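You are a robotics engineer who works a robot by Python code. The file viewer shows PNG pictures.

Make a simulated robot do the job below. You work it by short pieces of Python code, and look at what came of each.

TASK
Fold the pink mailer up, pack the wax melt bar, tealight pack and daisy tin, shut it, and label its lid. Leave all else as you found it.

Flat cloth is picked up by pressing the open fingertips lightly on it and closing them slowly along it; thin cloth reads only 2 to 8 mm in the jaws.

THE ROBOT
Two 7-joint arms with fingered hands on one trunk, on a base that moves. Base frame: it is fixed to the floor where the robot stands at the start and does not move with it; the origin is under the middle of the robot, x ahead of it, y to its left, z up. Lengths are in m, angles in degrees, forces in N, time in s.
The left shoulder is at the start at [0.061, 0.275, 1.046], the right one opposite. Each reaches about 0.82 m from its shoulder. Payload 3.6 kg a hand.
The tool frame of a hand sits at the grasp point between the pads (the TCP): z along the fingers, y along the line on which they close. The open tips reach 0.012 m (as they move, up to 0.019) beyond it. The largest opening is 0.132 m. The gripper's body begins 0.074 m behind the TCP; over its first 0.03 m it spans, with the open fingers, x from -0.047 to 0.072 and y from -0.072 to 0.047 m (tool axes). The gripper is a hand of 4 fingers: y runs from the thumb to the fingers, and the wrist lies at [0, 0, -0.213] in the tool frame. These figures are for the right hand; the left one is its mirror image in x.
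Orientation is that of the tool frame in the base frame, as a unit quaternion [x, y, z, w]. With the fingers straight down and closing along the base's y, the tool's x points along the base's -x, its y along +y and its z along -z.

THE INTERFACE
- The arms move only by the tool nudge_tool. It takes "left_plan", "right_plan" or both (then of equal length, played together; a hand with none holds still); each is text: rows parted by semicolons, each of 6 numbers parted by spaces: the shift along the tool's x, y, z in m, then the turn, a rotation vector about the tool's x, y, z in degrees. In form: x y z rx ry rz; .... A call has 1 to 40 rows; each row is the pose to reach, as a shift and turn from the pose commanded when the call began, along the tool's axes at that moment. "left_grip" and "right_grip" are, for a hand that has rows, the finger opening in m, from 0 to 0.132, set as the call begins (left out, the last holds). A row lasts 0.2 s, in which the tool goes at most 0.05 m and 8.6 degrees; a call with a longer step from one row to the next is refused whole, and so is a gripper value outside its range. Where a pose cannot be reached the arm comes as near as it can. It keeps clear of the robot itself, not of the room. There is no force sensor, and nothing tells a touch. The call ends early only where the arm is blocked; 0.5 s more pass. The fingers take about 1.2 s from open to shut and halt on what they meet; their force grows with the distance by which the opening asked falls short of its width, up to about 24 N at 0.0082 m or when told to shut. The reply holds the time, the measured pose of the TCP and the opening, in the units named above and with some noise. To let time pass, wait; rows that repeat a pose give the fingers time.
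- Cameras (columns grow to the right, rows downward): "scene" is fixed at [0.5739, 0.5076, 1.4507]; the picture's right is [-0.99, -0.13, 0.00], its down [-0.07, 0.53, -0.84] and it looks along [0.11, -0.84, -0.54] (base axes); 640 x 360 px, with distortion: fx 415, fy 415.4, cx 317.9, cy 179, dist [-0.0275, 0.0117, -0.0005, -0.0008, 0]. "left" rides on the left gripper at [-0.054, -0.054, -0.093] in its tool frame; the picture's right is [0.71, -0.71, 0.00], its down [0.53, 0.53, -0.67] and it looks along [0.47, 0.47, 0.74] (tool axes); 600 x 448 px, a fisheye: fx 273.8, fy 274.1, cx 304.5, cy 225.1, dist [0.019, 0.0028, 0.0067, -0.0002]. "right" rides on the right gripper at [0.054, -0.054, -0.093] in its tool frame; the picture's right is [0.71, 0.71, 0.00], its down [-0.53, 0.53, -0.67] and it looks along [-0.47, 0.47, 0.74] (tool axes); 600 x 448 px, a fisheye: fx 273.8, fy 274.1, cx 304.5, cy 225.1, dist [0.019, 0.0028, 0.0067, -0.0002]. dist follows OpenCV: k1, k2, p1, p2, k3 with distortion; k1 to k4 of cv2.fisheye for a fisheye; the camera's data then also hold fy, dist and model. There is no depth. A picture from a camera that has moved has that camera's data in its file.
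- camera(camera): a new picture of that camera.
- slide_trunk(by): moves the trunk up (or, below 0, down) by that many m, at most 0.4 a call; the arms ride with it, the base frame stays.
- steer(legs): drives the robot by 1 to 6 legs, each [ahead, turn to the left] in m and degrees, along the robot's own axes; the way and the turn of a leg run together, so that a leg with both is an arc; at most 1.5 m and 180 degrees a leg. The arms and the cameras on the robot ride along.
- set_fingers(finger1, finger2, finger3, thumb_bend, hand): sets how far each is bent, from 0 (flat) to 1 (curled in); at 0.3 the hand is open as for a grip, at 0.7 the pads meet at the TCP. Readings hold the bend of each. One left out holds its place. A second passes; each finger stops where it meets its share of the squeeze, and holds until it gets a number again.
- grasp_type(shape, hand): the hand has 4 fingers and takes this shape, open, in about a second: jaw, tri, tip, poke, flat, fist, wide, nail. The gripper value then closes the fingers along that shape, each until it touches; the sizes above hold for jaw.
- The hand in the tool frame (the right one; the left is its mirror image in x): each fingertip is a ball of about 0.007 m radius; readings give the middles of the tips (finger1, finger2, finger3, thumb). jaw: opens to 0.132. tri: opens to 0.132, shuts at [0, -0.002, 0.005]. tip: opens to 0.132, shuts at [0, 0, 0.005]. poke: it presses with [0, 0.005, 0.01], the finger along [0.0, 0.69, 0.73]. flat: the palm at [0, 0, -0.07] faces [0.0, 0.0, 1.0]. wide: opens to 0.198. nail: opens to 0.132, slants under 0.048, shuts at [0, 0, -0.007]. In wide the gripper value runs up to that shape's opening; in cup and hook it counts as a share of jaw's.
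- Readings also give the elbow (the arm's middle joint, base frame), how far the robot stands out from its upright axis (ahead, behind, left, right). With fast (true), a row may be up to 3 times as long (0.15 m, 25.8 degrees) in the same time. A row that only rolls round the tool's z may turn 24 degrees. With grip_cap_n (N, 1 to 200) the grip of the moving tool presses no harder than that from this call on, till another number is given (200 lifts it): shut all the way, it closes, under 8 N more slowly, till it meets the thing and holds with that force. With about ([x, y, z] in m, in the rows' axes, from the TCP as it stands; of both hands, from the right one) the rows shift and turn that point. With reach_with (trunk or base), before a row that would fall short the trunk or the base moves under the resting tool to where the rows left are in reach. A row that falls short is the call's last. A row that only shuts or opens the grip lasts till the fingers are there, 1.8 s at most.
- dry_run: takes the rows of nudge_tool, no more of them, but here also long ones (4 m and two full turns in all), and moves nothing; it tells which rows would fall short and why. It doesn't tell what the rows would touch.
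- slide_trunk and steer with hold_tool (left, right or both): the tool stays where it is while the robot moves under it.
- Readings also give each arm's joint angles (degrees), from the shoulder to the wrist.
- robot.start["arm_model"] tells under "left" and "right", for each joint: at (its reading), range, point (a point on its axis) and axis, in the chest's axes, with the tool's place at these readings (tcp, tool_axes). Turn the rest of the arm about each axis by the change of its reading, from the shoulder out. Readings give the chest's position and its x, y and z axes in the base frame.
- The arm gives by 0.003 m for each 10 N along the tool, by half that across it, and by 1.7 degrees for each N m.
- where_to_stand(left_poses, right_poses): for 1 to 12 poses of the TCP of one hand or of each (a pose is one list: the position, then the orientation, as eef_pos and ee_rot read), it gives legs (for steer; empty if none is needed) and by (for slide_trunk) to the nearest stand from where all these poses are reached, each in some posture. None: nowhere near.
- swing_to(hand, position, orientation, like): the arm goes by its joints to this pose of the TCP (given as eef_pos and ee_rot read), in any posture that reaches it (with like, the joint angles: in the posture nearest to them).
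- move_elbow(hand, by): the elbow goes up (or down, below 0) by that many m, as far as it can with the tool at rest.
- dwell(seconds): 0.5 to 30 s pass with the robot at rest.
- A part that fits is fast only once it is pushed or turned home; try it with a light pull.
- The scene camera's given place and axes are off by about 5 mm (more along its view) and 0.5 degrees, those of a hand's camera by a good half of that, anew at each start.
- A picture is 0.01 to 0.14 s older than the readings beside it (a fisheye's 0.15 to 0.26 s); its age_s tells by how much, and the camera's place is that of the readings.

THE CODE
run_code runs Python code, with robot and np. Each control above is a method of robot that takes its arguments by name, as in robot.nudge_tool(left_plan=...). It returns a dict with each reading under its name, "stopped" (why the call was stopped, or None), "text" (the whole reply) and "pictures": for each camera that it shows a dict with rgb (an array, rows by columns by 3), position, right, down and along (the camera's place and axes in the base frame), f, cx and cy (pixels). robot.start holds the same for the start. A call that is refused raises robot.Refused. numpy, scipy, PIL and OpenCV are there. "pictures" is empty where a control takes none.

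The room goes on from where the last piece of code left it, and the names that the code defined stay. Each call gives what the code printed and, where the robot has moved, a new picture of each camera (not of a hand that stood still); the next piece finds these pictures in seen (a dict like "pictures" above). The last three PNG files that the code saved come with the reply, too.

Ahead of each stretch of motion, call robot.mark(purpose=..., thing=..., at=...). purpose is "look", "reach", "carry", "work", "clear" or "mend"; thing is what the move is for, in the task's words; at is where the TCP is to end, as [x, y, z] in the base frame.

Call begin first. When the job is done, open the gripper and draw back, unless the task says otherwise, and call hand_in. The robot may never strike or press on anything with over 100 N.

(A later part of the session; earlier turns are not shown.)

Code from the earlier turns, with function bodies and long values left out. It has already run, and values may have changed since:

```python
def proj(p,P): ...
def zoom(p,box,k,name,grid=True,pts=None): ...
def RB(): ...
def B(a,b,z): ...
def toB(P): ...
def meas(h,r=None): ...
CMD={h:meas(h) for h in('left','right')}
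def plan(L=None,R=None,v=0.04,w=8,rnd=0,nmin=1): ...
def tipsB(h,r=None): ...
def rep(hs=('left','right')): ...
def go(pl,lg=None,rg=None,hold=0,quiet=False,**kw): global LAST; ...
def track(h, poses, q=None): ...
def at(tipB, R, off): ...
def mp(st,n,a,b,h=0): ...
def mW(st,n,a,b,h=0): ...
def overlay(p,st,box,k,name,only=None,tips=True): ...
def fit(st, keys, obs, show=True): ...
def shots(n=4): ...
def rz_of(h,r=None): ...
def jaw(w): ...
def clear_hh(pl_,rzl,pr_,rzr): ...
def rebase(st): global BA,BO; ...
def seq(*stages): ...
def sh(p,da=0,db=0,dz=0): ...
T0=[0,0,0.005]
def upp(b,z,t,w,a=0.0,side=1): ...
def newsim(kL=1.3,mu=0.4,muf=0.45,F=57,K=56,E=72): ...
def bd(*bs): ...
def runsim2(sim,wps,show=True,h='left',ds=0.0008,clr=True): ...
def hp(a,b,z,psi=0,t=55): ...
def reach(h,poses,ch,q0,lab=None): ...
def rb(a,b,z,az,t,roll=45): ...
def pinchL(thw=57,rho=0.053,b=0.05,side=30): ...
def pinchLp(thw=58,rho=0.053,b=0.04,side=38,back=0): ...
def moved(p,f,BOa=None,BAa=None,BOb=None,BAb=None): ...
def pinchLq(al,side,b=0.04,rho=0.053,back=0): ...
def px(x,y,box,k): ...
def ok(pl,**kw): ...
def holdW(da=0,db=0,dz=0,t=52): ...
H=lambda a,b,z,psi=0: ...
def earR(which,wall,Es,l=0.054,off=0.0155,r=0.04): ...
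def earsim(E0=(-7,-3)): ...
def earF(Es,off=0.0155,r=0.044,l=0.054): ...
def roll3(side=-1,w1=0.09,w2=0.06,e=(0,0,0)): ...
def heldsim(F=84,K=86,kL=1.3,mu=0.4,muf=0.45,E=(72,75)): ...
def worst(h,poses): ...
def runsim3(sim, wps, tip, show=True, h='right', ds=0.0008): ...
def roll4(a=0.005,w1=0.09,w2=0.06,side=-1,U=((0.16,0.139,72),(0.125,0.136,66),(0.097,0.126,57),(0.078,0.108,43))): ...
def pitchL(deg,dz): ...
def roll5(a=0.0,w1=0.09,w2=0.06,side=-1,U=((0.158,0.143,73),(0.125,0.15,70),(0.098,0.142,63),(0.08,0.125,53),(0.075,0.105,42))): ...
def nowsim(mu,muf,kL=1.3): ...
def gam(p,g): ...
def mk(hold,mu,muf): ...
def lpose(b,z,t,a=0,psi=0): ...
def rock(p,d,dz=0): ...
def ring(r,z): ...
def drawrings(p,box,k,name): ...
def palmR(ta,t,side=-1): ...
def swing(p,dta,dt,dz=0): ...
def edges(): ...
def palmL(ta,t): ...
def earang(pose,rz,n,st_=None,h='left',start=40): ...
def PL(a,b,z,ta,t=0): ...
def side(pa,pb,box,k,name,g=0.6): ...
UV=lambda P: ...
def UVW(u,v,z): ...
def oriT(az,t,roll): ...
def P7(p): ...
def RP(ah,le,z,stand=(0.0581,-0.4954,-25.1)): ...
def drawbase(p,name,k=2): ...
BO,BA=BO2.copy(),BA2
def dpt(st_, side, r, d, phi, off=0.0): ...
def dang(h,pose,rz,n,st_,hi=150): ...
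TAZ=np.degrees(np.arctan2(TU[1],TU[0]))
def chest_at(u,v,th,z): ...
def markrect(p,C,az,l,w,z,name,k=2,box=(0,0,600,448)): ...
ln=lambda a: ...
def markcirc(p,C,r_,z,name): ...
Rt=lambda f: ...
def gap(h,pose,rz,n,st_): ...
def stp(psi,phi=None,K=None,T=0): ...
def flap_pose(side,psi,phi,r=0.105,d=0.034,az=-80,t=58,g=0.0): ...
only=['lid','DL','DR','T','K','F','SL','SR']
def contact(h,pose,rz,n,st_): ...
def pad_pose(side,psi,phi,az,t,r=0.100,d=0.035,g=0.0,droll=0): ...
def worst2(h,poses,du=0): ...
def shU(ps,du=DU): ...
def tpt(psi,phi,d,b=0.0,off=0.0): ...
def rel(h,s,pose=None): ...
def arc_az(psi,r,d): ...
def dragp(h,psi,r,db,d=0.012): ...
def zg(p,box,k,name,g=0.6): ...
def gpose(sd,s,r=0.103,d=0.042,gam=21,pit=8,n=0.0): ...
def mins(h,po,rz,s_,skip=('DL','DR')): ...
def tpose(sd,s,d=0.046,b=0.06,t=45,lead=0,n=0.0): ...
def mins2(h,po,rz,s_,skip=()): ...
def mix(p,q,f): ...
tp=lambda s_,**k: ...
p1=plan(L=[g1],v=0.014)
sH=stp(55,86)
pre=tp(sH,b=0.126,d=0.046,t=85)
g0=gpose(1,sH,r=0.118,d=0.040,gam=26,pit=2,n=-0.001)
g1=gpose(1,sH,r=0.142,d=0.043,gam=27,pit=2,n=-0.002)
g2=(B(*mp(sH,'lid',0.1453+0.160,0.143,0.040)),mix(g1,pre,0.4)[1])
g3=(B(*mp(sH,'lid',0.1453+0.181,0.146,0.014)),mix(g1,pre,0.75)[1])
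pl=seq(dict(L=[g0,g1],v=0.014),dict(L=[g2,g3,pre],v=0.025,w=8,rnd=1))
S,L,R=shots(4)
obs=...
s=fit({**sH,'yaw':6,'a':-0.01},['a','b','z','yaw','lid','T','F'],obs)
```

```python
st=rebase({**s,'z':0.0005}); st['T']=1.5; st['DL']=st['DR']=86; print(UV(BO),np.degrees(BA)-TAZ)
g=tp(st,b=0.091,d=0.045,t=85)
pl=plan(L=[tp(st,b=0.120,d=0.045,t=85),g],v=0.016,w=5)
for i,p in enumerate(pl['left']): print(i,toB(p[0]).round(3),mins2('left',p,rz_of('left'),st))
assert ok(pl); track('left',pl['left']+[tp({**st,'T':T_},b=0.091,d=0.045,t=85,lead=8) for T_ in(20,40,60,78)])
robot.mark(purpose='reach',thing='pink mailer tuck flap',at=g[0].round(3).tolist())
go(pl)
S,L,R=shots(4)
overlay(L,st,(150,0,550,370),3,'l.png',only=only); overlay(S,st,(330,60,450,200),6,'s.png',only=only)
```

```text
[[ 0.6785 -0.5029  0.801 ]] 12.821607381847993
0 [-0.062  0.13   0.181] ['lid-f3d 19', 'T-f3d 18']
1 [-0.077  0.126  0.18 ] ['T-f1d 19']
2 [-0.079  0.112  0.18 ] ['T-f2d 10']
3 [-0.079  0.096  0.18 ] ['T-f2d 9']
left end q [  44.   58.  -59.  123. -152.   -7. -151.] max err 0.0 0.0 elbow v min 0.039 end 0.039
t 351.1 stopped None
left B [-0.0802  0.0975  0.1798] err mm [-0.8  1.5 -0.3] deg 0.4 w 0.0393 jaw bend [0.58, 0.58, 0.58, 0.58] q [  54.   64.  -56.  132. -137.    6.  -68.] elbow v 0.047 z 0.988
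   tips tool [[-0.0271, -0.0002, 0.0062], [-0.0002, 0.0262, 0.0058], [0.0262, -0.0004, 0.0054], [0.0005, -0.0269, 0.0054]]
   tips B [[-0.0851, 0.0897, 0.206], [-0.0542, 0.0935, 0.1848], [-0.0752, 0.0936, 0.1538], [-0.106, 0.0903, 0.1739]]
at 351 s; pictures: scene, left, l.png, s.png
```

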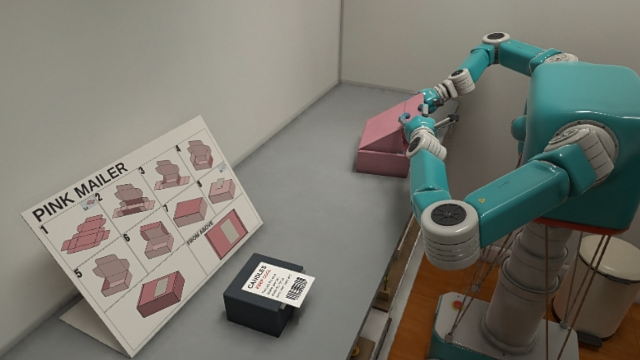

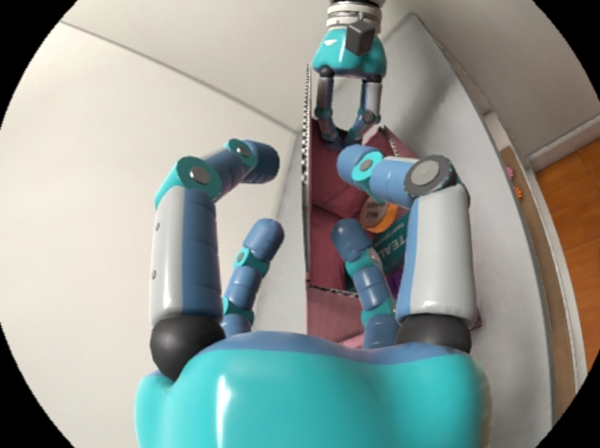

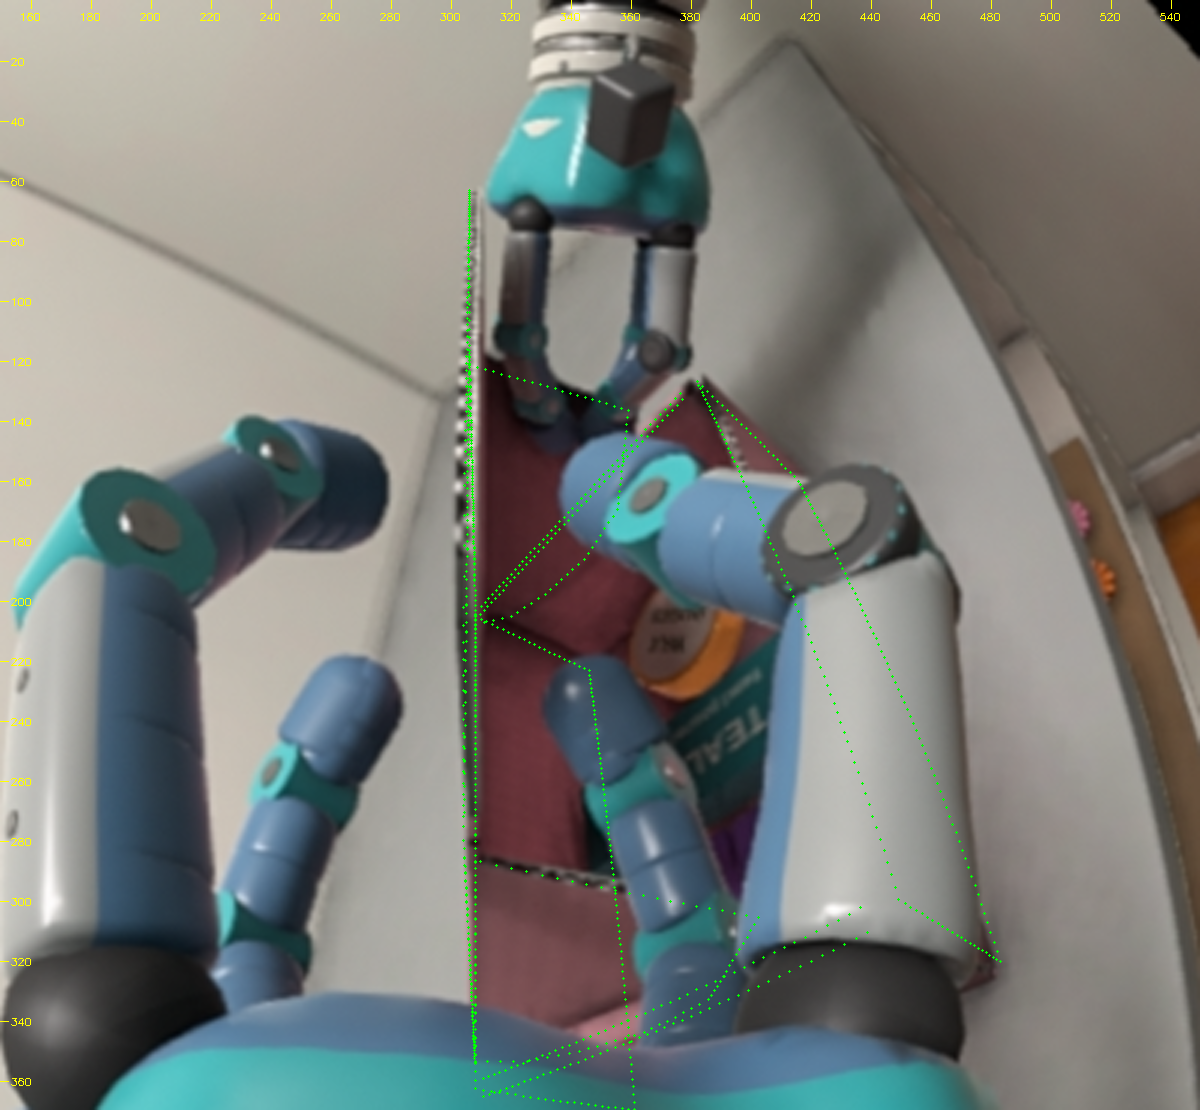

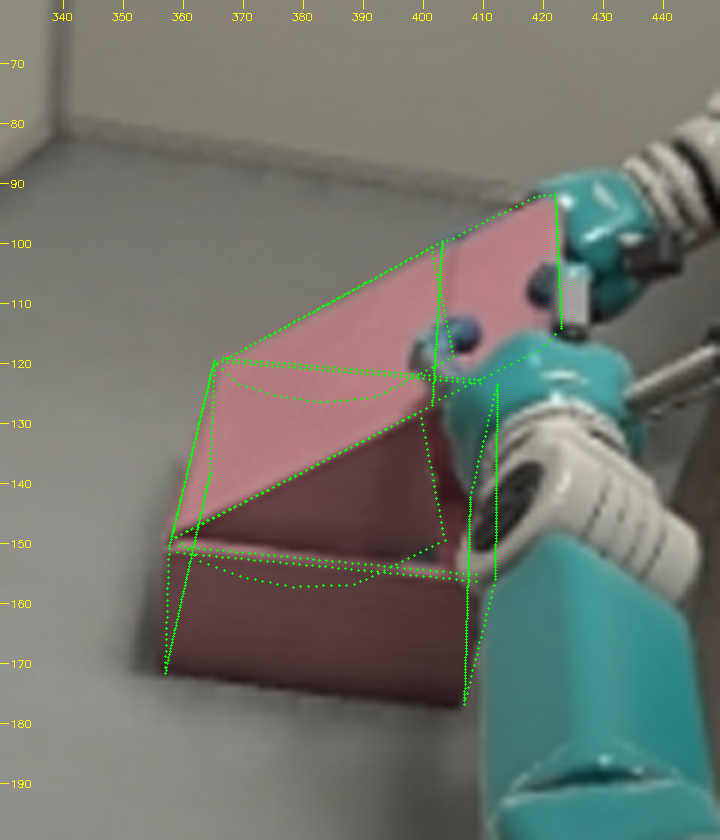

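```python
pts=[proj(L,mW(st,*x))[0] for x in (('T',0.343,0.1),('T',0.355,0.088),('lid',0.2895,0.104),('lid',0.283,0.104),('T',0.355,-0.088),('T',0.343,0.097),('lid',0.283,0.101))]
print(np.round(pts,1)); zg(L,(270,50,370,310),4,'l.png',0.7); print(toB(L['position']))
zoom(L,(280,150,350,300),7,'r.png',pts=pts)
```

```text
[[304.1 201.9]
 [304.4 161.4]
 [304.1 279.6]
 [304.4 285.5]
 [306.1  62.9]
 [304.2 197.1]
 [304.4 281.1]]
[-0.14942174  0.18404038  0.22596562]
at 351 s; pictures: l.png, r.png
```

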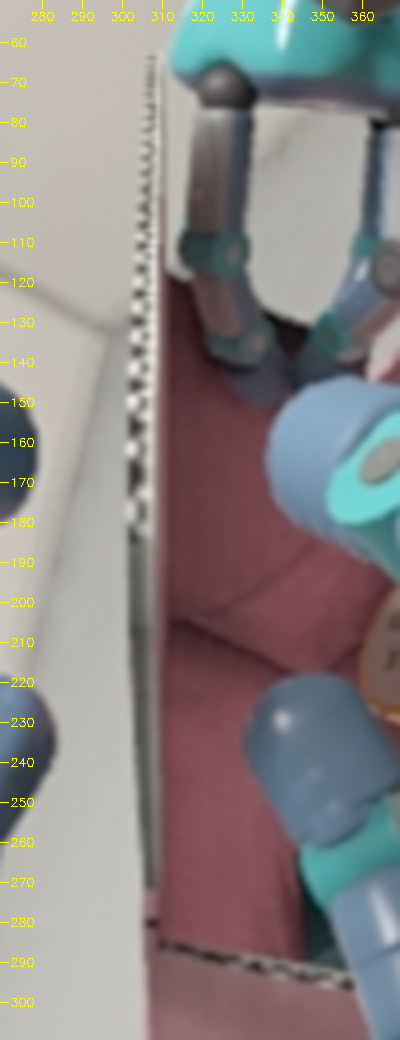

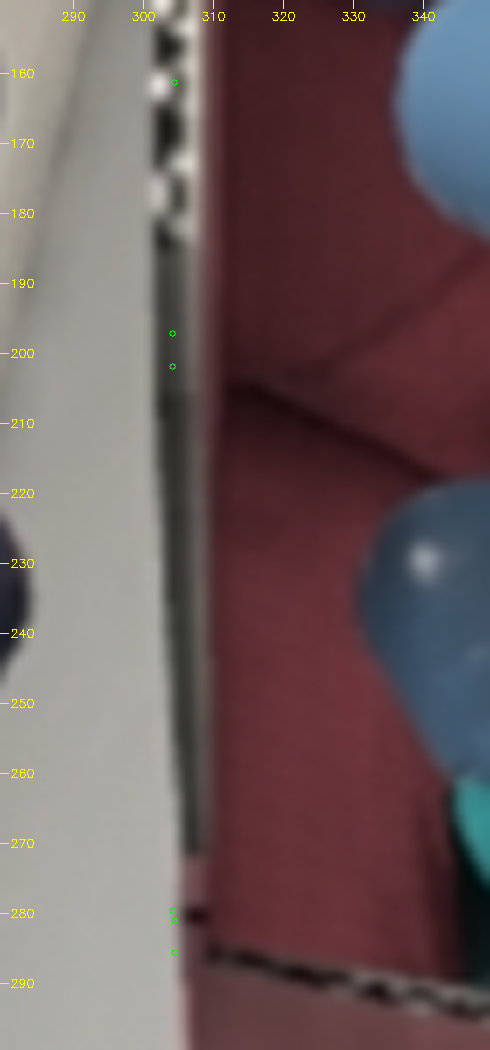

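```python
g=tp(st,b=0.089,d=0.0445,t=85)
pl={'left':[g,g,g,g]}
assert ok(pl)
robot.mark(purpose='reach',thing='pink mailer tuck flap',at=g[0].round(3).tolist())
go(pl,lg=0.0)
S,L,R=shots(3)
overlay(L,st,(150,0,550,370),3,'l.png',only=only); overlay(S,st,(330,60,450,200),6,'s.png',only=only)
```

```text
t 352.4 stopped None
left B [-0.0804  0.0941  0.1783] err mm [-1.4  0.1 -1.6] deg 0.3 w 0.0053 jaw bend [0.67, 0.67, 0.67, 0.68] q [  54.   63.  -56.  132. -138.    6.  -68.] elbow v 0.045 z 0.988
   tips tool [[-0.0109, 0.0004, 0.0063], [-0.0004, 0.0105, 0.0063], [0.0102, 0.0004, 0.0058], [-0.0003, -0.0099, 0.0045]]
   tips B [[-0.0816, 0.0872, 0.1888], [-0.0697, 0.0885, 0.1804], [-0.0776, 0.0889, 0.1681], [-0.0898, 0.0889, 0.1765]]
at 352 s; pictures: scene, left, l.png, s.png
```

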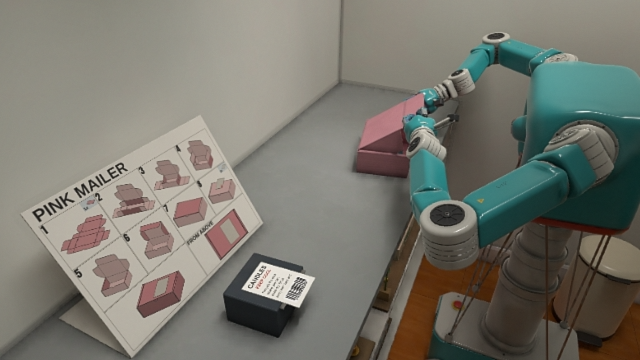

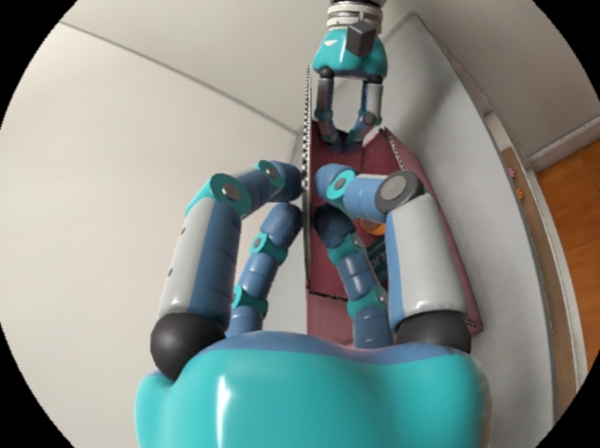

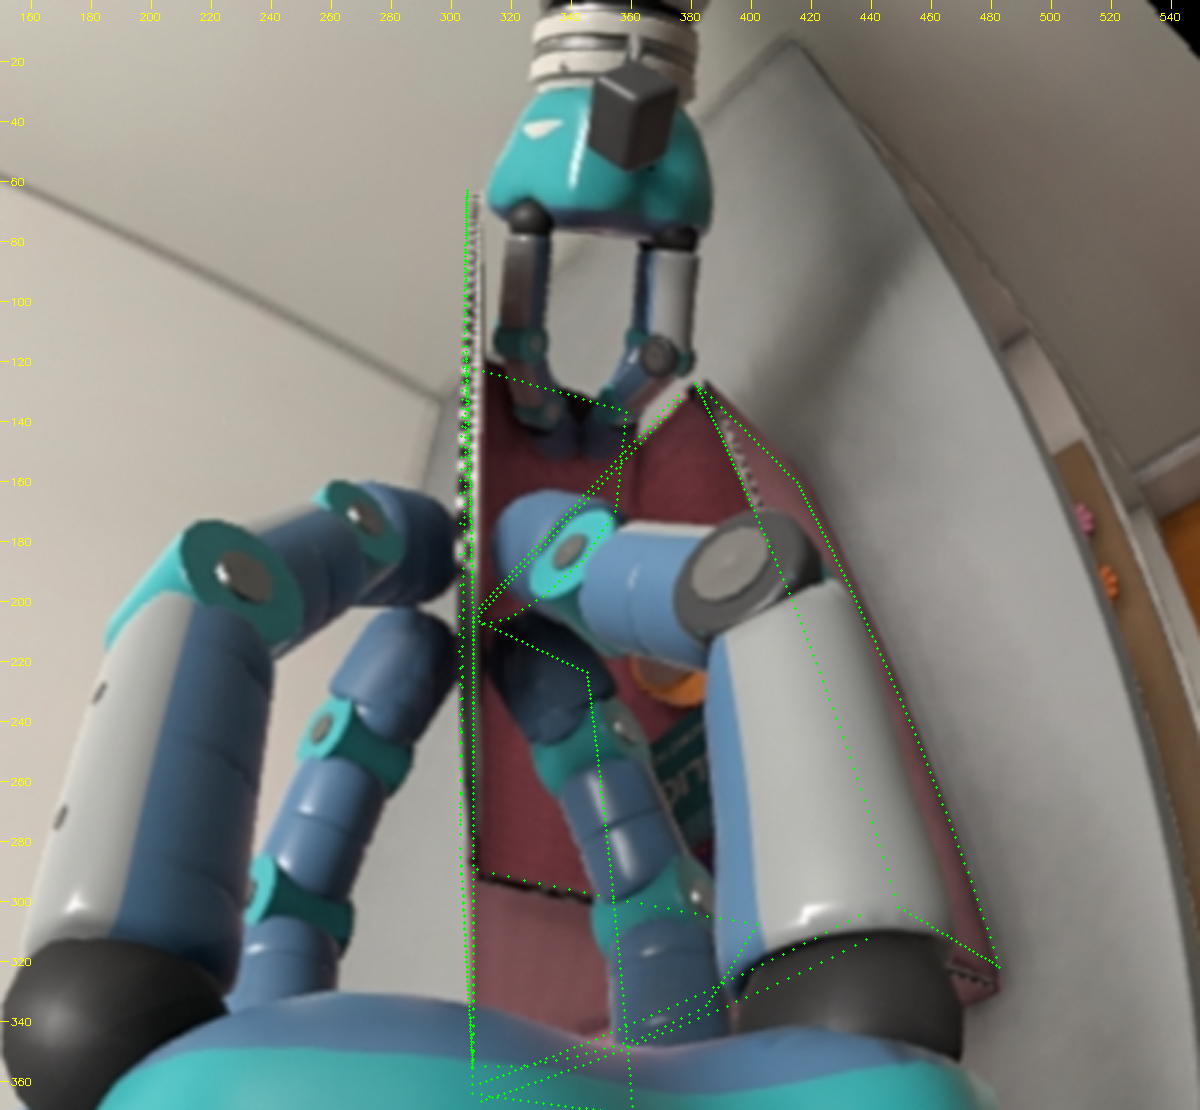

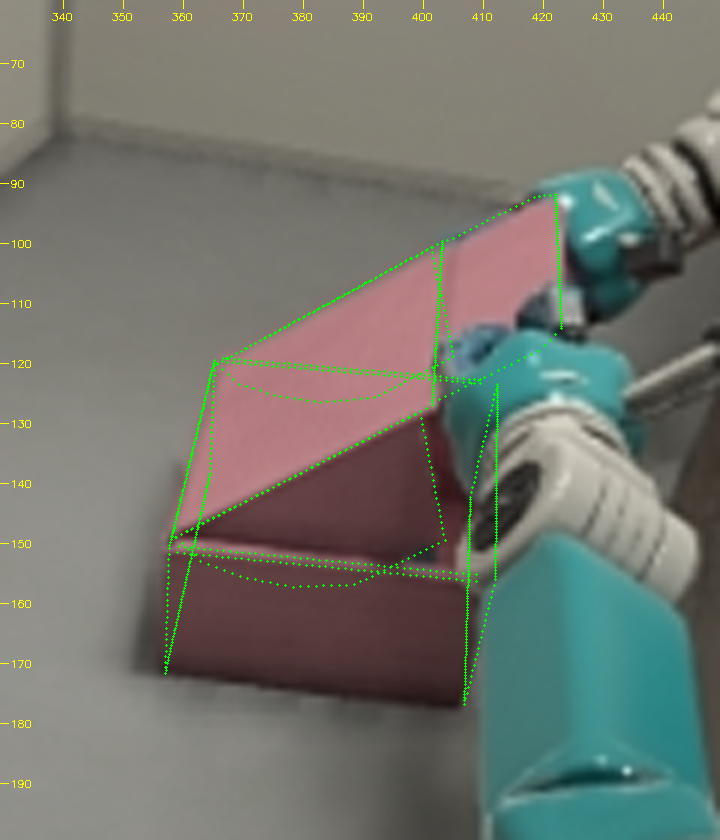

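```python
print(toB(meas('right')[0]).round(4),tipsB('right').round(4).tolist(),(RB().T@CMD['right'][1][:,2]).round(2))
psiH=st['K']+st['lid']-90; sH=stp(psiH,86,T=1.5)
def vblock(psi,phi,s2,w=0.079,b=0.0,g1=0.0,g2=0.0,yaw=0,tb=0):
    s_=stp(psi,86,T=phi); D=2**.5*(w/2+0.007); F_=mp(s_,'T',0.2895+s2,b,-0.0075-g2)
    s1=np.linspace(-0.01,0.09,1001); Q=np.array([mp(s_,'lid',0.2895-x,b,-0.0075-g1) for x in(0,1)]); P=Q[0]+s1[:,None]*(Q[1]-Q[0])
    i=np.argmin(abs(np.linalg.norm(P-F_,axis=1)-D)+(s1<0)); u=(P[i]-F_)/np.linalg.norm(P[i]-F_)
    z=np.array([u[2],0,-u[0]]); c=np.array([0,1.,0]); e=np.cross(z,c); x,y=(c+e),(e-c)
    return at((P[i]+F_)/2,RB()@np.stack([x/2**.5,y/2**.5,z],1),T0),round(s1[i],3),round(np.degrees(np.arctan2(z[0],-z[2])))
VB=[]
for psi,phi,s2 in((55,45,0.048),(55,60,0.046),(55,76,0.042),(56,90,0.039),(56,102,0.035),(63,102,0.035),(70,101,0.035)):
    po,s1,pit=vblock(psi,phi,s2); VB.append(po); print(psi,phi,s1,pit,toB(po[0]).round(3),mins2('right',po,jaw(0.079),stp(psi,86,T=phi),('FL','FR','DL','DR')))
g1=sh(CMD['right'],*(0.036*mp(sH,'lid',1.1453,0)-0.036*mp(sH,'lid',0.1453,0)+np.array([-0.002,-0.007,-0.003])))
up=vblock(55,10,0.046,g1=0.02,g2=0.02)[0]; up=(up[0],vblock(55,35,0.046)[0][1]); up=sh(up,0,0,0.012)
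g2=(B(*mp(sH,'lid',0.1453+0.155,-0.150,0.038)),mix(g1,up,0.08)[1]); g3=(B(*mp(sH,'lid',0.1453+0.160,-0.160,-0.02)),mix(g1,up,0.4)[1]); g4=(B(*mp(sH,'lid',0.1453+0.160,-0.09,-0.06)),mix(g1,up,0.75)[1])
pl=seq(dict(R=[CMD['right']],nmin=1),dict(R=[g1],v=0.014),dict(R=[g2,g3,g4,up],v=0.04,w=8,rnd=1))
for i,p in enumerate(pl['right']): print(i,toB(p[0]).round(3),mins2('right',p,jaw(0.024) if i<9 else jaw(0.079),sH),clear_hh(meas('left'),rz_of('left'),p,jaw(0.079)))
o=track('right',pl['right']+VB); print([x[0].round().tolist() for x in o[-7::2]]); print(worst('right',pl['right'])); print(ok({'right':pl['right']+VB}))
```

```text
[-0.0411 -0.1033  0.103 ] [[-0.0353, -0.097, 0.1068], [-0.0343, -0.1087, 0.1052], [-0.0396, -0.1075, 0.0939], [-0.0425, -0.0956, 0.097]] [ 0.82  0.3  -0.48]
55 45 0.016 -2 [-0.058 -0.     0.157] ['lid-f1d -2', 'T-f3d -2']
55 60 0.02 7 [-0.055  0.     0.15 ] ['lid-f1d -2', 'T-f3d -2']
55 76 0.029 10 [-0.047 -0.     0.143] ['lid-f1d -2', 'T-f3d -2']
56 90 0.039 11 [-0.04   0.     0.135] ['lid-f1d -2', 'T-f3d -2']
56 102 0.049 7 [-0.032  0.     0.132] ['lid-f2d -2', 'T-f3d -2']
63 102 0.049 14 [-0.038  0.     0.118] ['lid-f1d -2', 'T-f3d -2']
70 101 0.049 21 [-0.043  0.     0.104] ['F-f3d 10', 'lid-f1d -2', 'T-f3d -2']
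0 [-0.041 -0.104  0.101] ['F-thm 15', 'FR-f3d 4', 'lid-f1m 9', 'T-f1p 5', 'DR-f3d -4', 'OR-f3d 3', 'SR-f3d 2', 'IR-f3d 4'] (0.1285, 'thd', 'cam')
1 [-0.052 -0.106  0.107] ['F-f3m 17', 'FR-f3d 11', 'lid-f1m 12', 'T-f1p 5', 'DR-f3d -2', 'OR-f3d 9', 'SR-f3d 8', 'IR-f3d 11'] (0.1343, 'thd', 'cam')
2 [-0.062 -0.108  0.113] ['F-f3m 19', 'FR-f3d 18', 'lid-f1m 16', 'T-f1p 6', 'DR-f3d 5', 'OR-f3d 15', 'SR-f3d 15', 'IR-f3d 17'] (0.1407, 'thd', 'cam')
3 [-0.073 -0.111  0.119] ['T-f1p 7', 'DR-f2d 13'] (0.1478, 'thd', 'cam')
4 [-0.07  -0.139  0.13 ] ['T-f1p 13'] (0.1699, 'f1d', 'cam')
5 [-0.064 -0.152  0.145] [] (0.1762, 'f1d', 'cam')
6 [-0.054 -0.156  0.161] [] (0.1774, 'f1d', 'cam')
7 [-0.045 -0.154  0.176] [] (0.1767, 'f1d', 'cam')
8 [-0.037 -0.141  0.188] ['T-thm 17'] (0.1684, 'f1d', 'cam')
9 [-0.03  -0.121  0.198] ['T-thd 7'] (0.1565, 'f1d', 'thm')
10 [-0.025 -0.098  0.206] ['T-thd 18'] (0.1354, 'f1d', 'thm')
11 [-0.026 -0.07   0.208] ['T-f3d 18'] (0.1086, 'f1d', 'thm')
12 [-0.032 -0.036  0.205] ['T-f3d 16'] (0.0753, 'f1d', 'thm')
13 [-0.041  0.     0.2  ] ['T-f3d 11'] (0.0405, 'f1d', 'thd')
right end q [111.  40. -93. 109. -95.  67. -54.] max err 0.0 0.0 elbow v min -1.018 end -0.803
[[111.0, 36.0, -84.0, 89.0, -67.0, 86.0, -75.0], [112.0, 39.0, -87.0, 98.0, -78.0, 76.0, -67.0], [111.0, 37.0, -88.0, 92.0, -76.0, 77.0, -72.0], [111.0, 40.0, -93.0, 109.0, -95.0, 67.0, -54.0]]
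[-0.99, -0.996, -1.002, -1.007, -1.018, -1.014, -1.0, -0.98, -0.952, -0.917, -0.877, -0.835, -0.792, -0.746]
True
at 352 s; pictures: scene
```

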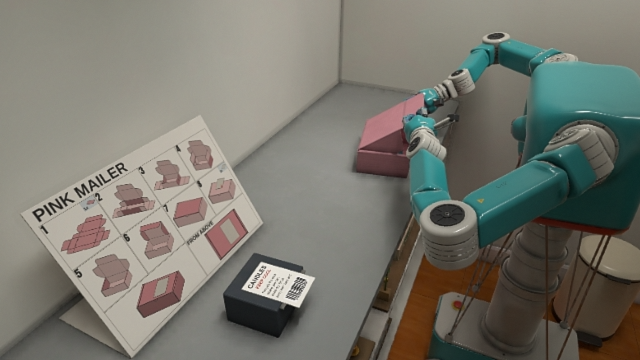

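```python
g0=sh(CMD['right'],0,-0.003,0.002); g1=sh(g1,0,-0.001,0.002)
pl=seq(dict(R=[g0],nmin=1,hold=1),dict(R=[g1],v=0.014),dict(R=[g2,mix(g2,g3,0.5)],v=0.03,w=8))
for i,p in enumerate(pl['right']): print(i,toB(p[0]).round(3),mins2('right',p,jaw(0.024),sH))
assert ok(pl)
robot.mark(purpose='clear',thing='pink mailer right dust flap',at=pl['right'][-1][0].round(3).tolist())
go(pl,rg=0.024,grip_cap_n=200); rep(('left',))
S,L,R=shots(3)
overlay(L,sH,(150,0,550,370),3,'l.png',only=only); overlay(R,sH,(0,0,600,448),2,'r.png',only=only); overlay(S,sH,(330,60,450,200),6,'s.png',only=only)
```

```text
0 [-0.041 -0.107  0.103] ['F-thm 17', 'FR-f3d 7', 'lid-f1m 7', 'T-f1p 3', 'DR-f3d -1', 'OR-f3d 5', 'SR-f3d 5', 'IR-f3d 7']
1 [-0.041 -0.107  0.103] ['F-thm 17', 'FR-f3d 7', 'lid-f1m 7', 'T-f1p 3', 'DR-f3d -1', 'OR-f3d 5', 'SR-f3d 5', 'IR-f3d 7']
2 [-0.052 -0.108  0.109] ['F-thm 20', 'FR-f3d 14', 'lid-f1m 11', 'T-f1p 4', 'DR-f3d 1', 'OR-f3d 12', 'SR-f3d 11', 'IR-f3d 13']
3 [-0.062 -0.11   0.115] ['FR-f3d 20', 'lid-f1m 15', 'T-f1p 5', 'DR-f1d 6', 'OR-f3d 18', 'SR-f3d 17', 'IR-f3d 19']
4 [-0.073 -0.112  0.121] ['T-f1p 6', 'DR-f2d 14']
5 [-0.073 -0.138  0.127] ['T-f1p 13']
6 [-0.067 -0.152  0.139] []
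7 [-0.058 -0.155  0.155] []
t 354.5 stopped None
right B [-0.06   -0.1547  0.1547] err mm [-2.3  0.3 -0.5] deg 0.3 w 0.0237 jaw bend [0.63, 0.63, 0.63, 0.63] q [  92.   82.  -80.  131. -111.   46.  -69.] elbow v -1.001 z 1.152
   tips tool [[0.0185, -0.0007, 0.0045], [-0.0002, 0.0189, 0.0053], [-0.018, 0.0002, 0.0049], [0.0007, -0.0181, 0.0056]]
   tips B [[-0.0496, -0.1409, 0.1627], [-0.0448, -0.1669, 0.1568], [-0.0644, -0.1655, 0.1401], [-0.0674, -0.14, 0.1453]]
t 354.5 stopped None
left B [-0.0804  0.0941  0.1783] err mm [-1.4  0.1 -1.6] deg 0.4 w 0.0057 jaw bend [0.7, 0.7, 0.7, 0.68] q [  54.   63.  -56.  131. -139.    6.  -68.] elbow v 0.045 z 0.988
   tips tool [[-0.0066, 0.0003, 0.0041], [-0.0001, 0.0072, 0.0045], [0.0065, -0.0001, 0.0055], [0.0003, -0.0069, 0.0042]]
   tips B [[-0.081, 0.0896, 0.1846], [-0.073, 0.0901, 0.1796], [-0.0788, 0.089, 0.1717], [-0.0867, 0.0894, 0.1765]]
at 354 s; pictures: scene, right, l.png, r.png, s.png
```

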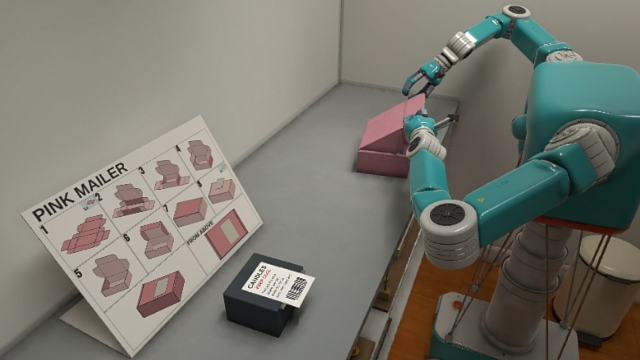

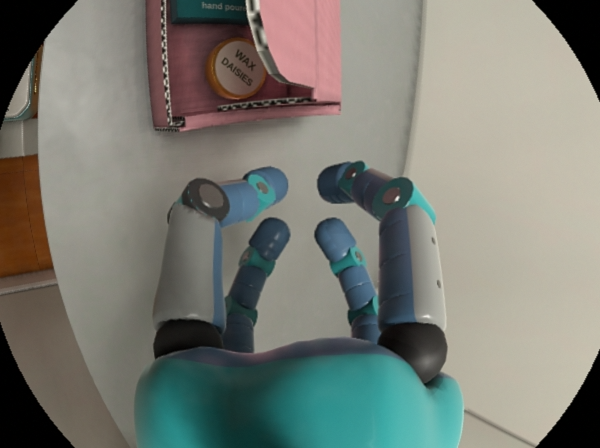

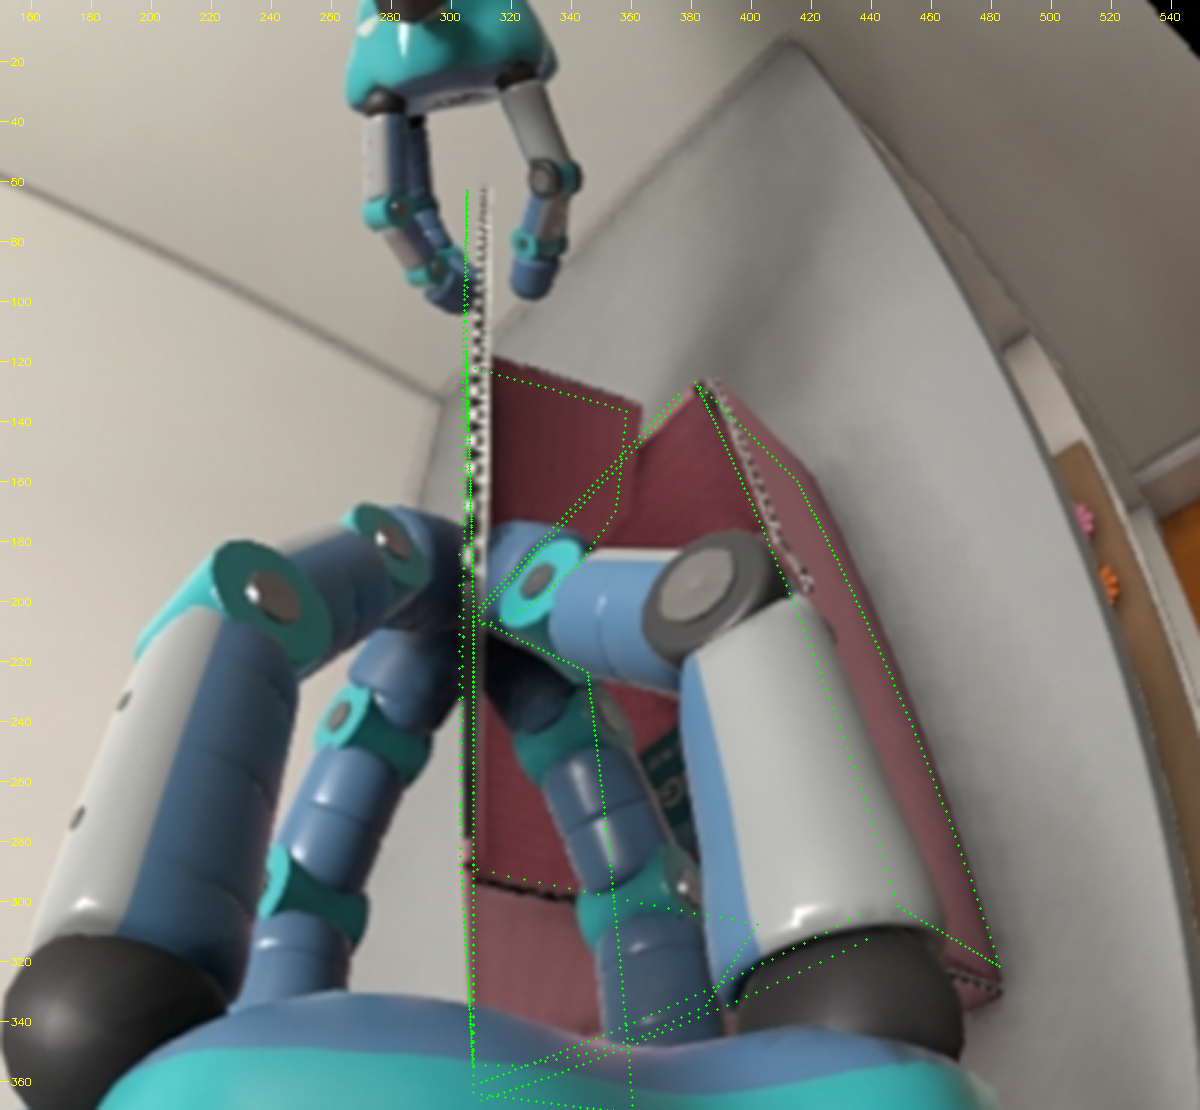

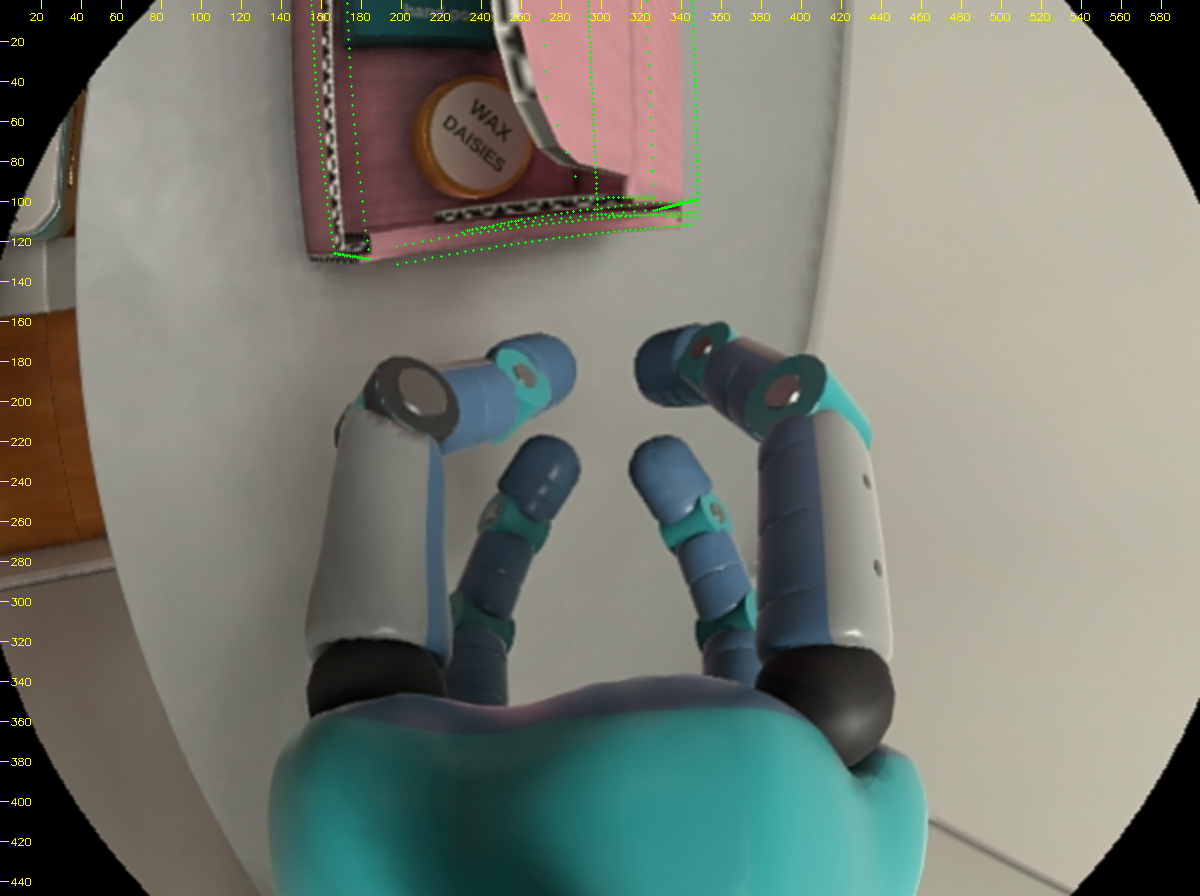

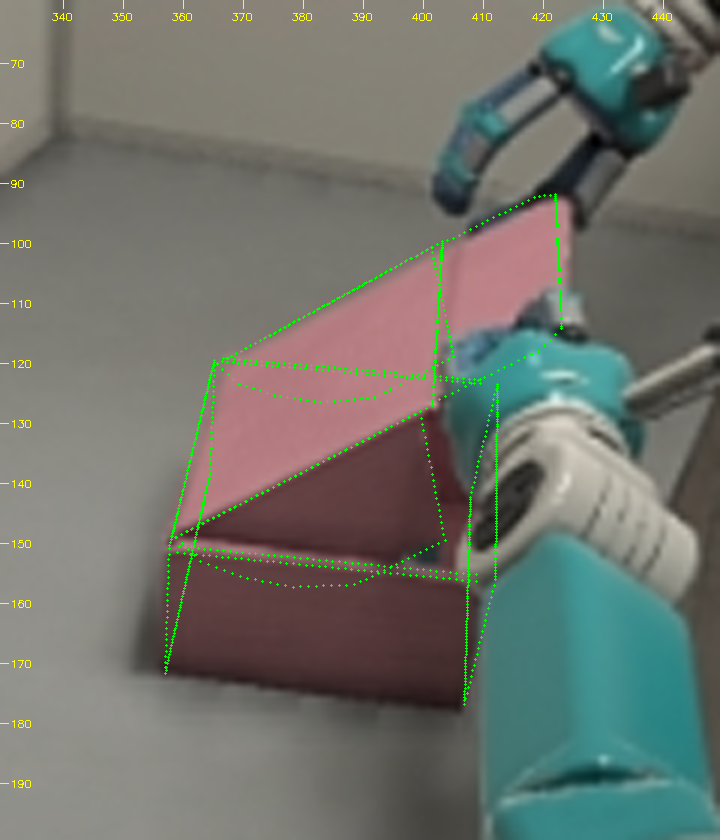

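```python
fk_=lambda T_,ld,psi=55:tp(stp(psi,86,T=T_),b=0.089,d=0.0445,t=85,lead=ld)
up=(B(-0.040,0.0,0.205),vblock(55,35,0.046)[0][1])
g3=(B(-0.035,-0.150,0.195),mix(CMD['right'],up,0.35)[1]); g4=(B(-0.028,-0.085,0.218),mix(CMD['right'],up,0.7)[1])
pl=plan(L=[fk_(6,7),fk_(18,11),fk_(30,13),fk_(42,14)],R=[g3,g4,up],v=0.035,w=7.5,rnd=0)
N=len(pl['left'])
for i,p in enumerate(pl['right']): print(i,toB(p[0]).round(3),mins2('right',p,jaw(0.079),stp(55,86,T=max(0,42*(i-2)/N))),clear_hh(pl['left'][i],rz_of('left'),p,jaw(0.079)))
assert ok(pl)
robot.mark(purpose='work',thing='pink mailer tuck flap',at=pl['left'][-1][0].round(3).tolist())
```

```text
0 [-0.049 -0.153  0.17 ] ['T-thm 17'] (0.1788, 'f1d', 'cam')
1 [-0.041 -0.151  0.185] ['T-thm 5'] (0.182, 'f1d', 'cam')
2 [-0.034 -0.142  0.198] ['T-thd 6'] (0.1807, 'f1d', 'thm')
3 [-0.032 -0.118  0.206] ['T-thd 17'] (0.1598, 'f1d', 'thm')
4 [-0.029 -0.094  0.215] [] (0.1413, 'f2d', 'thm')
5 [-0.031 -0.064  0.215] [] (0.1164, 'f2d', 'thd')
6 [-0.035 -0.032  0.21 ] [] (0.0875, 'f2d', 'thd')
7 [-0.04   0.     0.205] [] (0.0618, 'f2d', 'thd')
at 354 s; pictures: scene
```

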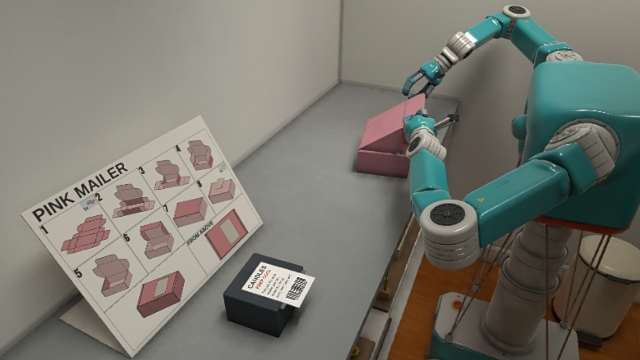

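```python
go(pl)
S,L,R=shots(3); s=stp(55,86,T=42)
overlay(L,s,(100,0,550,400),2,'l.png',only=only); overlay(R,s,(0,0,600,448),2,'r.png',only=only); overlay(S,s,(330,60,450,200),6,'s.png',only=only)
```

```text
t 356.6 stopped None
left B [-0.0868  0.095   0.149 ] err mm [-0.1  1.   0.3] deg 0.7 w 0.0056 jaw bend [0.7, 0.7, 0.7, 0.68] q [  44.   59.  -54.  130. -152.    2. -118.] elbow v 0.038 z 0.944
   tips tool [[-0.0065, -0.0003, 0.005], [-0.0001, 0.0072, 0.0045], [0.0081, 0.0005, 0.0049], [-0.0002, -0.0061, 0.003]]
   tips B [[-0.0924, 0.0896, 0.1516], [-0.0835, 0.091, 0.1557], [-0.0788, 0.0907, 0.1462], [-0.0892, 0.0917, 0.1436]]
right B [-0.0407  0.0008  0.2049] err mm [-0.7  0.8 -0.1] deg 0.3 w 0.0236 jaw bend [0.63, 0.63, 0.63, 0.63] q [114.  30. -83.  70. -59.  98. -84.] elbow v -0.747 z 1.198
   tips tool [[0.0185, -0.0007, 0.0045], [-0.0002, 0.0189, 0.0053], [-0.018, 0.0002, 0.0049], [0.0007, -0.0181, 0.0056]]
   tips B [[-0.0291, 0.0143, 0.1983], [-0.0287, -0.0128, 0.1973], [-0.054, -0.0121, 0.2023], [-0.0538, 0.0141, 0.2016]]
at 357 s; pictures: scene, right, left, l.png, r.png, s.png
```

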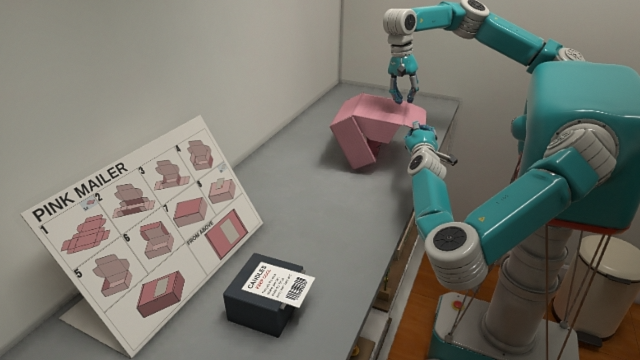

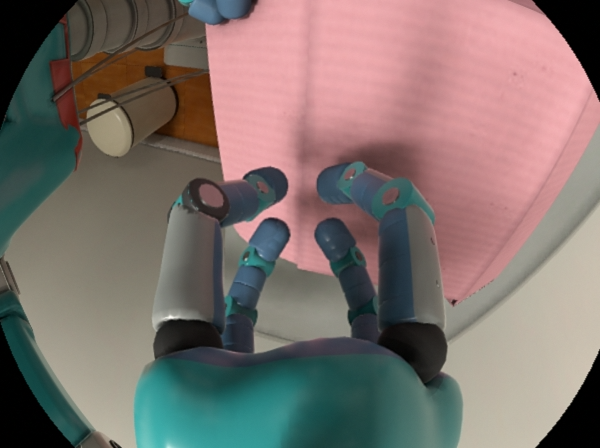

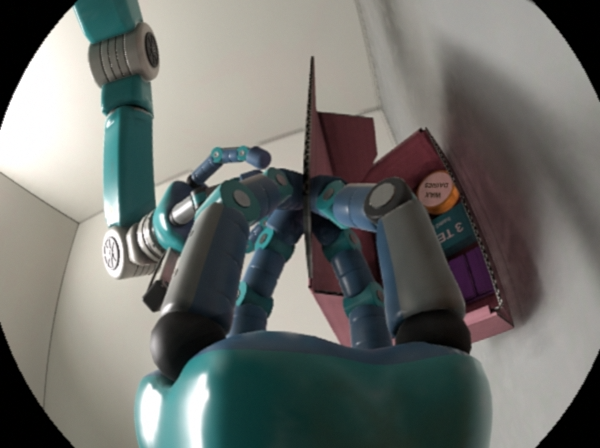

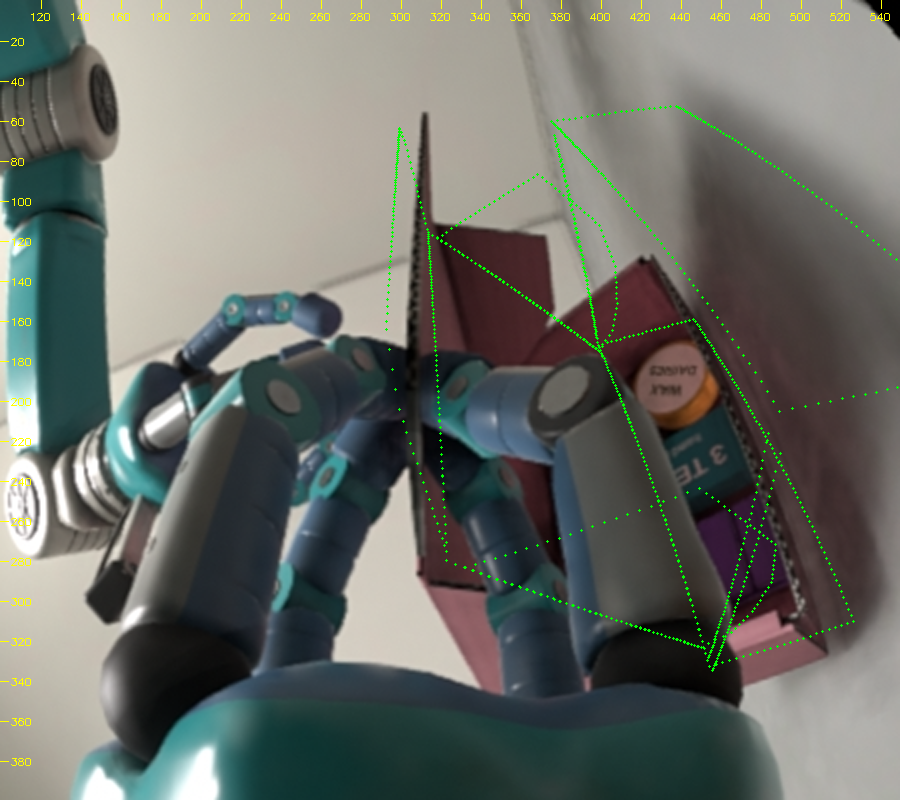

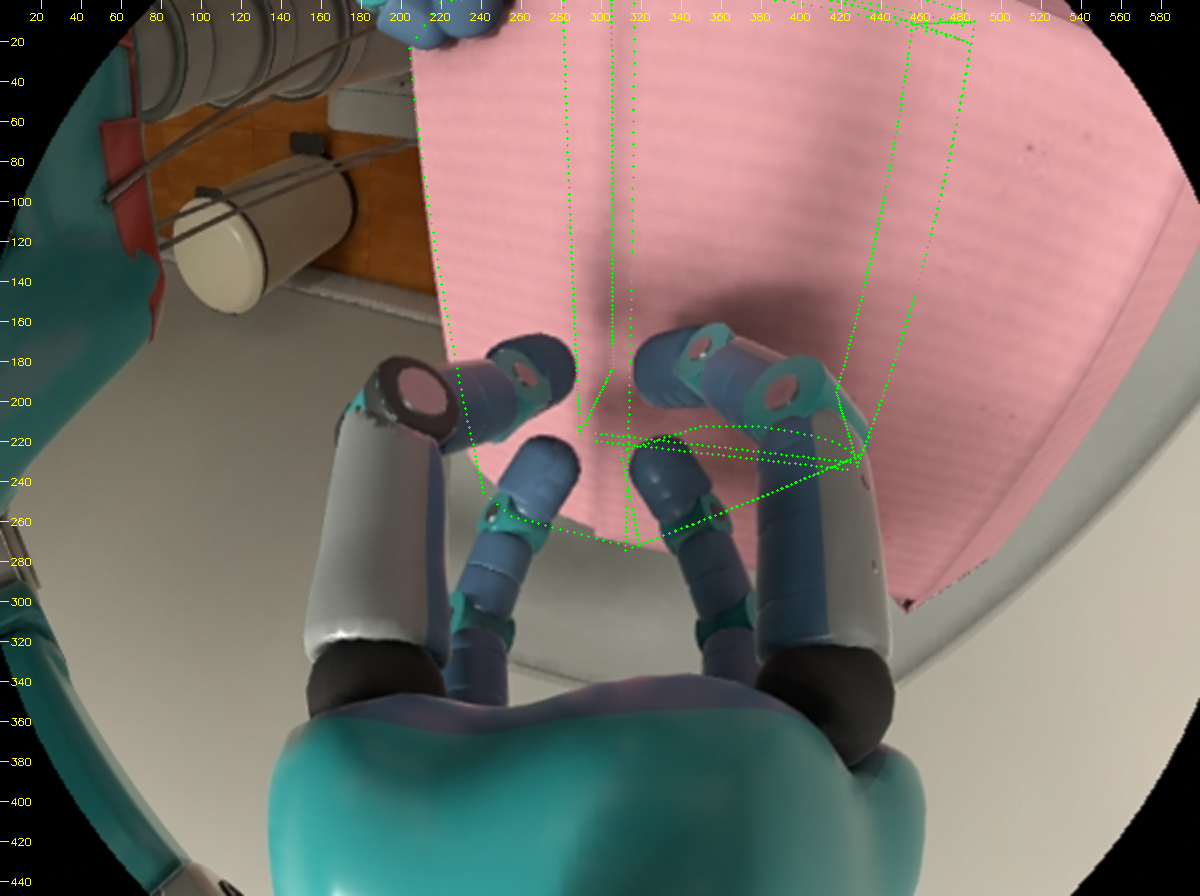

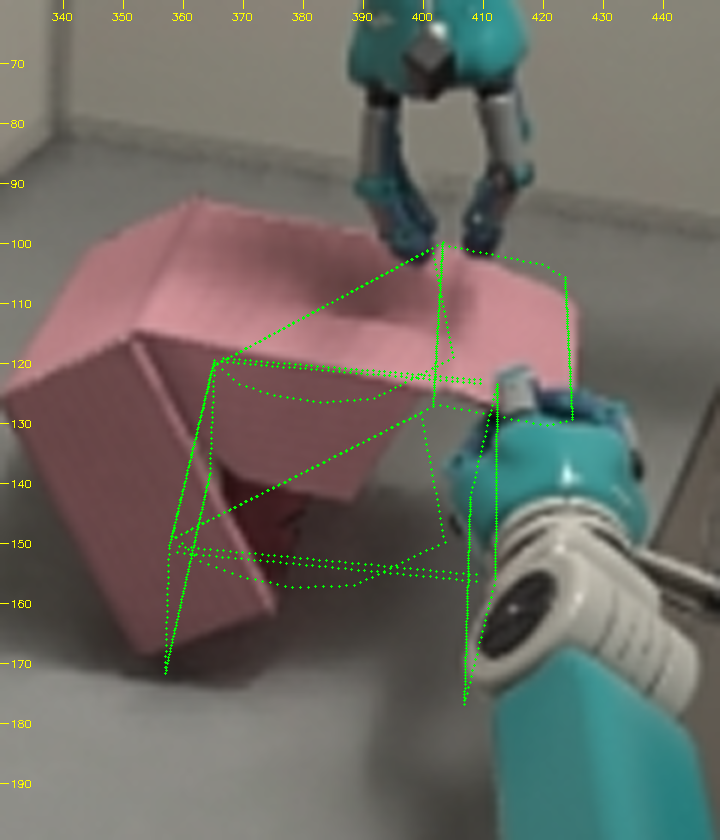

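```python
obs=[(S,'K',0.1453,0.1128,(351.5,115.5)),(S,'K',0.1453,-0.1128,(361.5,93)),(S,'base',0.0742,0.1155,(330,126)),(S,'base',0.0742,-0.1155,(345,100.5)),(S,'base',-0.0742,0.1155,(353,168.5)),(S,'F',-0.1453,0.1128,(375.5,161)),(S,'DL',0.2613,0.167,(388.5,142.5)),
(L,'DR',0.2613,-0.167,(373,118)),(L,'F',-0.1453,-0.1128,(425,128)),(L,'base',-0.0742,0.1155,(513,325)),(L,'T',0.355,-0.088,(312,57)),(L,'lid',0.2895,0.104,(310,284)),(L,'lid',0.283,-0.104,(317,111)),
(R,'lid',0.2895,-0.104,(297,267)),(R,'K',0.1453,-0.1128,(453,302))]
s=fit({**stp(45,86,T=5),'ry':-50,'a':0.08,'z':0.06},['a','b','z','yaw','rx','ry','lid','T'],obs); print('psi',s['K']+s['lid']-90)
for c in((-0.0742,0.1155),(-0.0742,-0.1155),(0.0742,0.1155),(0.0742,-0.1155)): print(c,mp(s,'base',*c).round(4))
print('crease',mp(s,'lid',0.2895,0.104).round(4),mp(s,'lid',0.2895,-0.104).round(4),'was',mp(sH,'lid',0.2895,0.104).round(4)); print(mins2('right',meas('right'),rz_of('right'),s))
overlay(L,s,(250,20,550,370),3,'l.png',only=only); overlay(S,s,(320,70,440,190),8,'s.png',only=only); zg(L,(330,100,530,340),4,'r.png',0.6)
```

```text
{'a': 0.1187, 'b': -0.0007, 'z': 0.0687, 'yaw': -4.7, 'rx': -0.8, 'ry': -59.8, 'lid': 37.4, 'T': 11.7} res [0.6 1.5 0.7 1.4 0.9 1.6 1.6 1.1 2.1 1.8 4.2 1.1 1.6 4.  4.3]
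psi 35.93638017285926
(-0.0742, 0.1155) [0.087  0.1201 0.0117]
(-0.0742, -0.1155) [ 0.076  -0.1102 -0.0021]
(0.0742, 0.1155) [0.1614 0.1089 0.1396]
(0.0742, -0.1155) [ 0.1504 -0.1214  0.1258]
crease [-0.0429  0.1058  0.1621] [-0.0529 -0.1016  0.1497] was [-0.0417  0.104   0.1549]
[]
at 357 s; pictures: l.png, s.png, r.png
```

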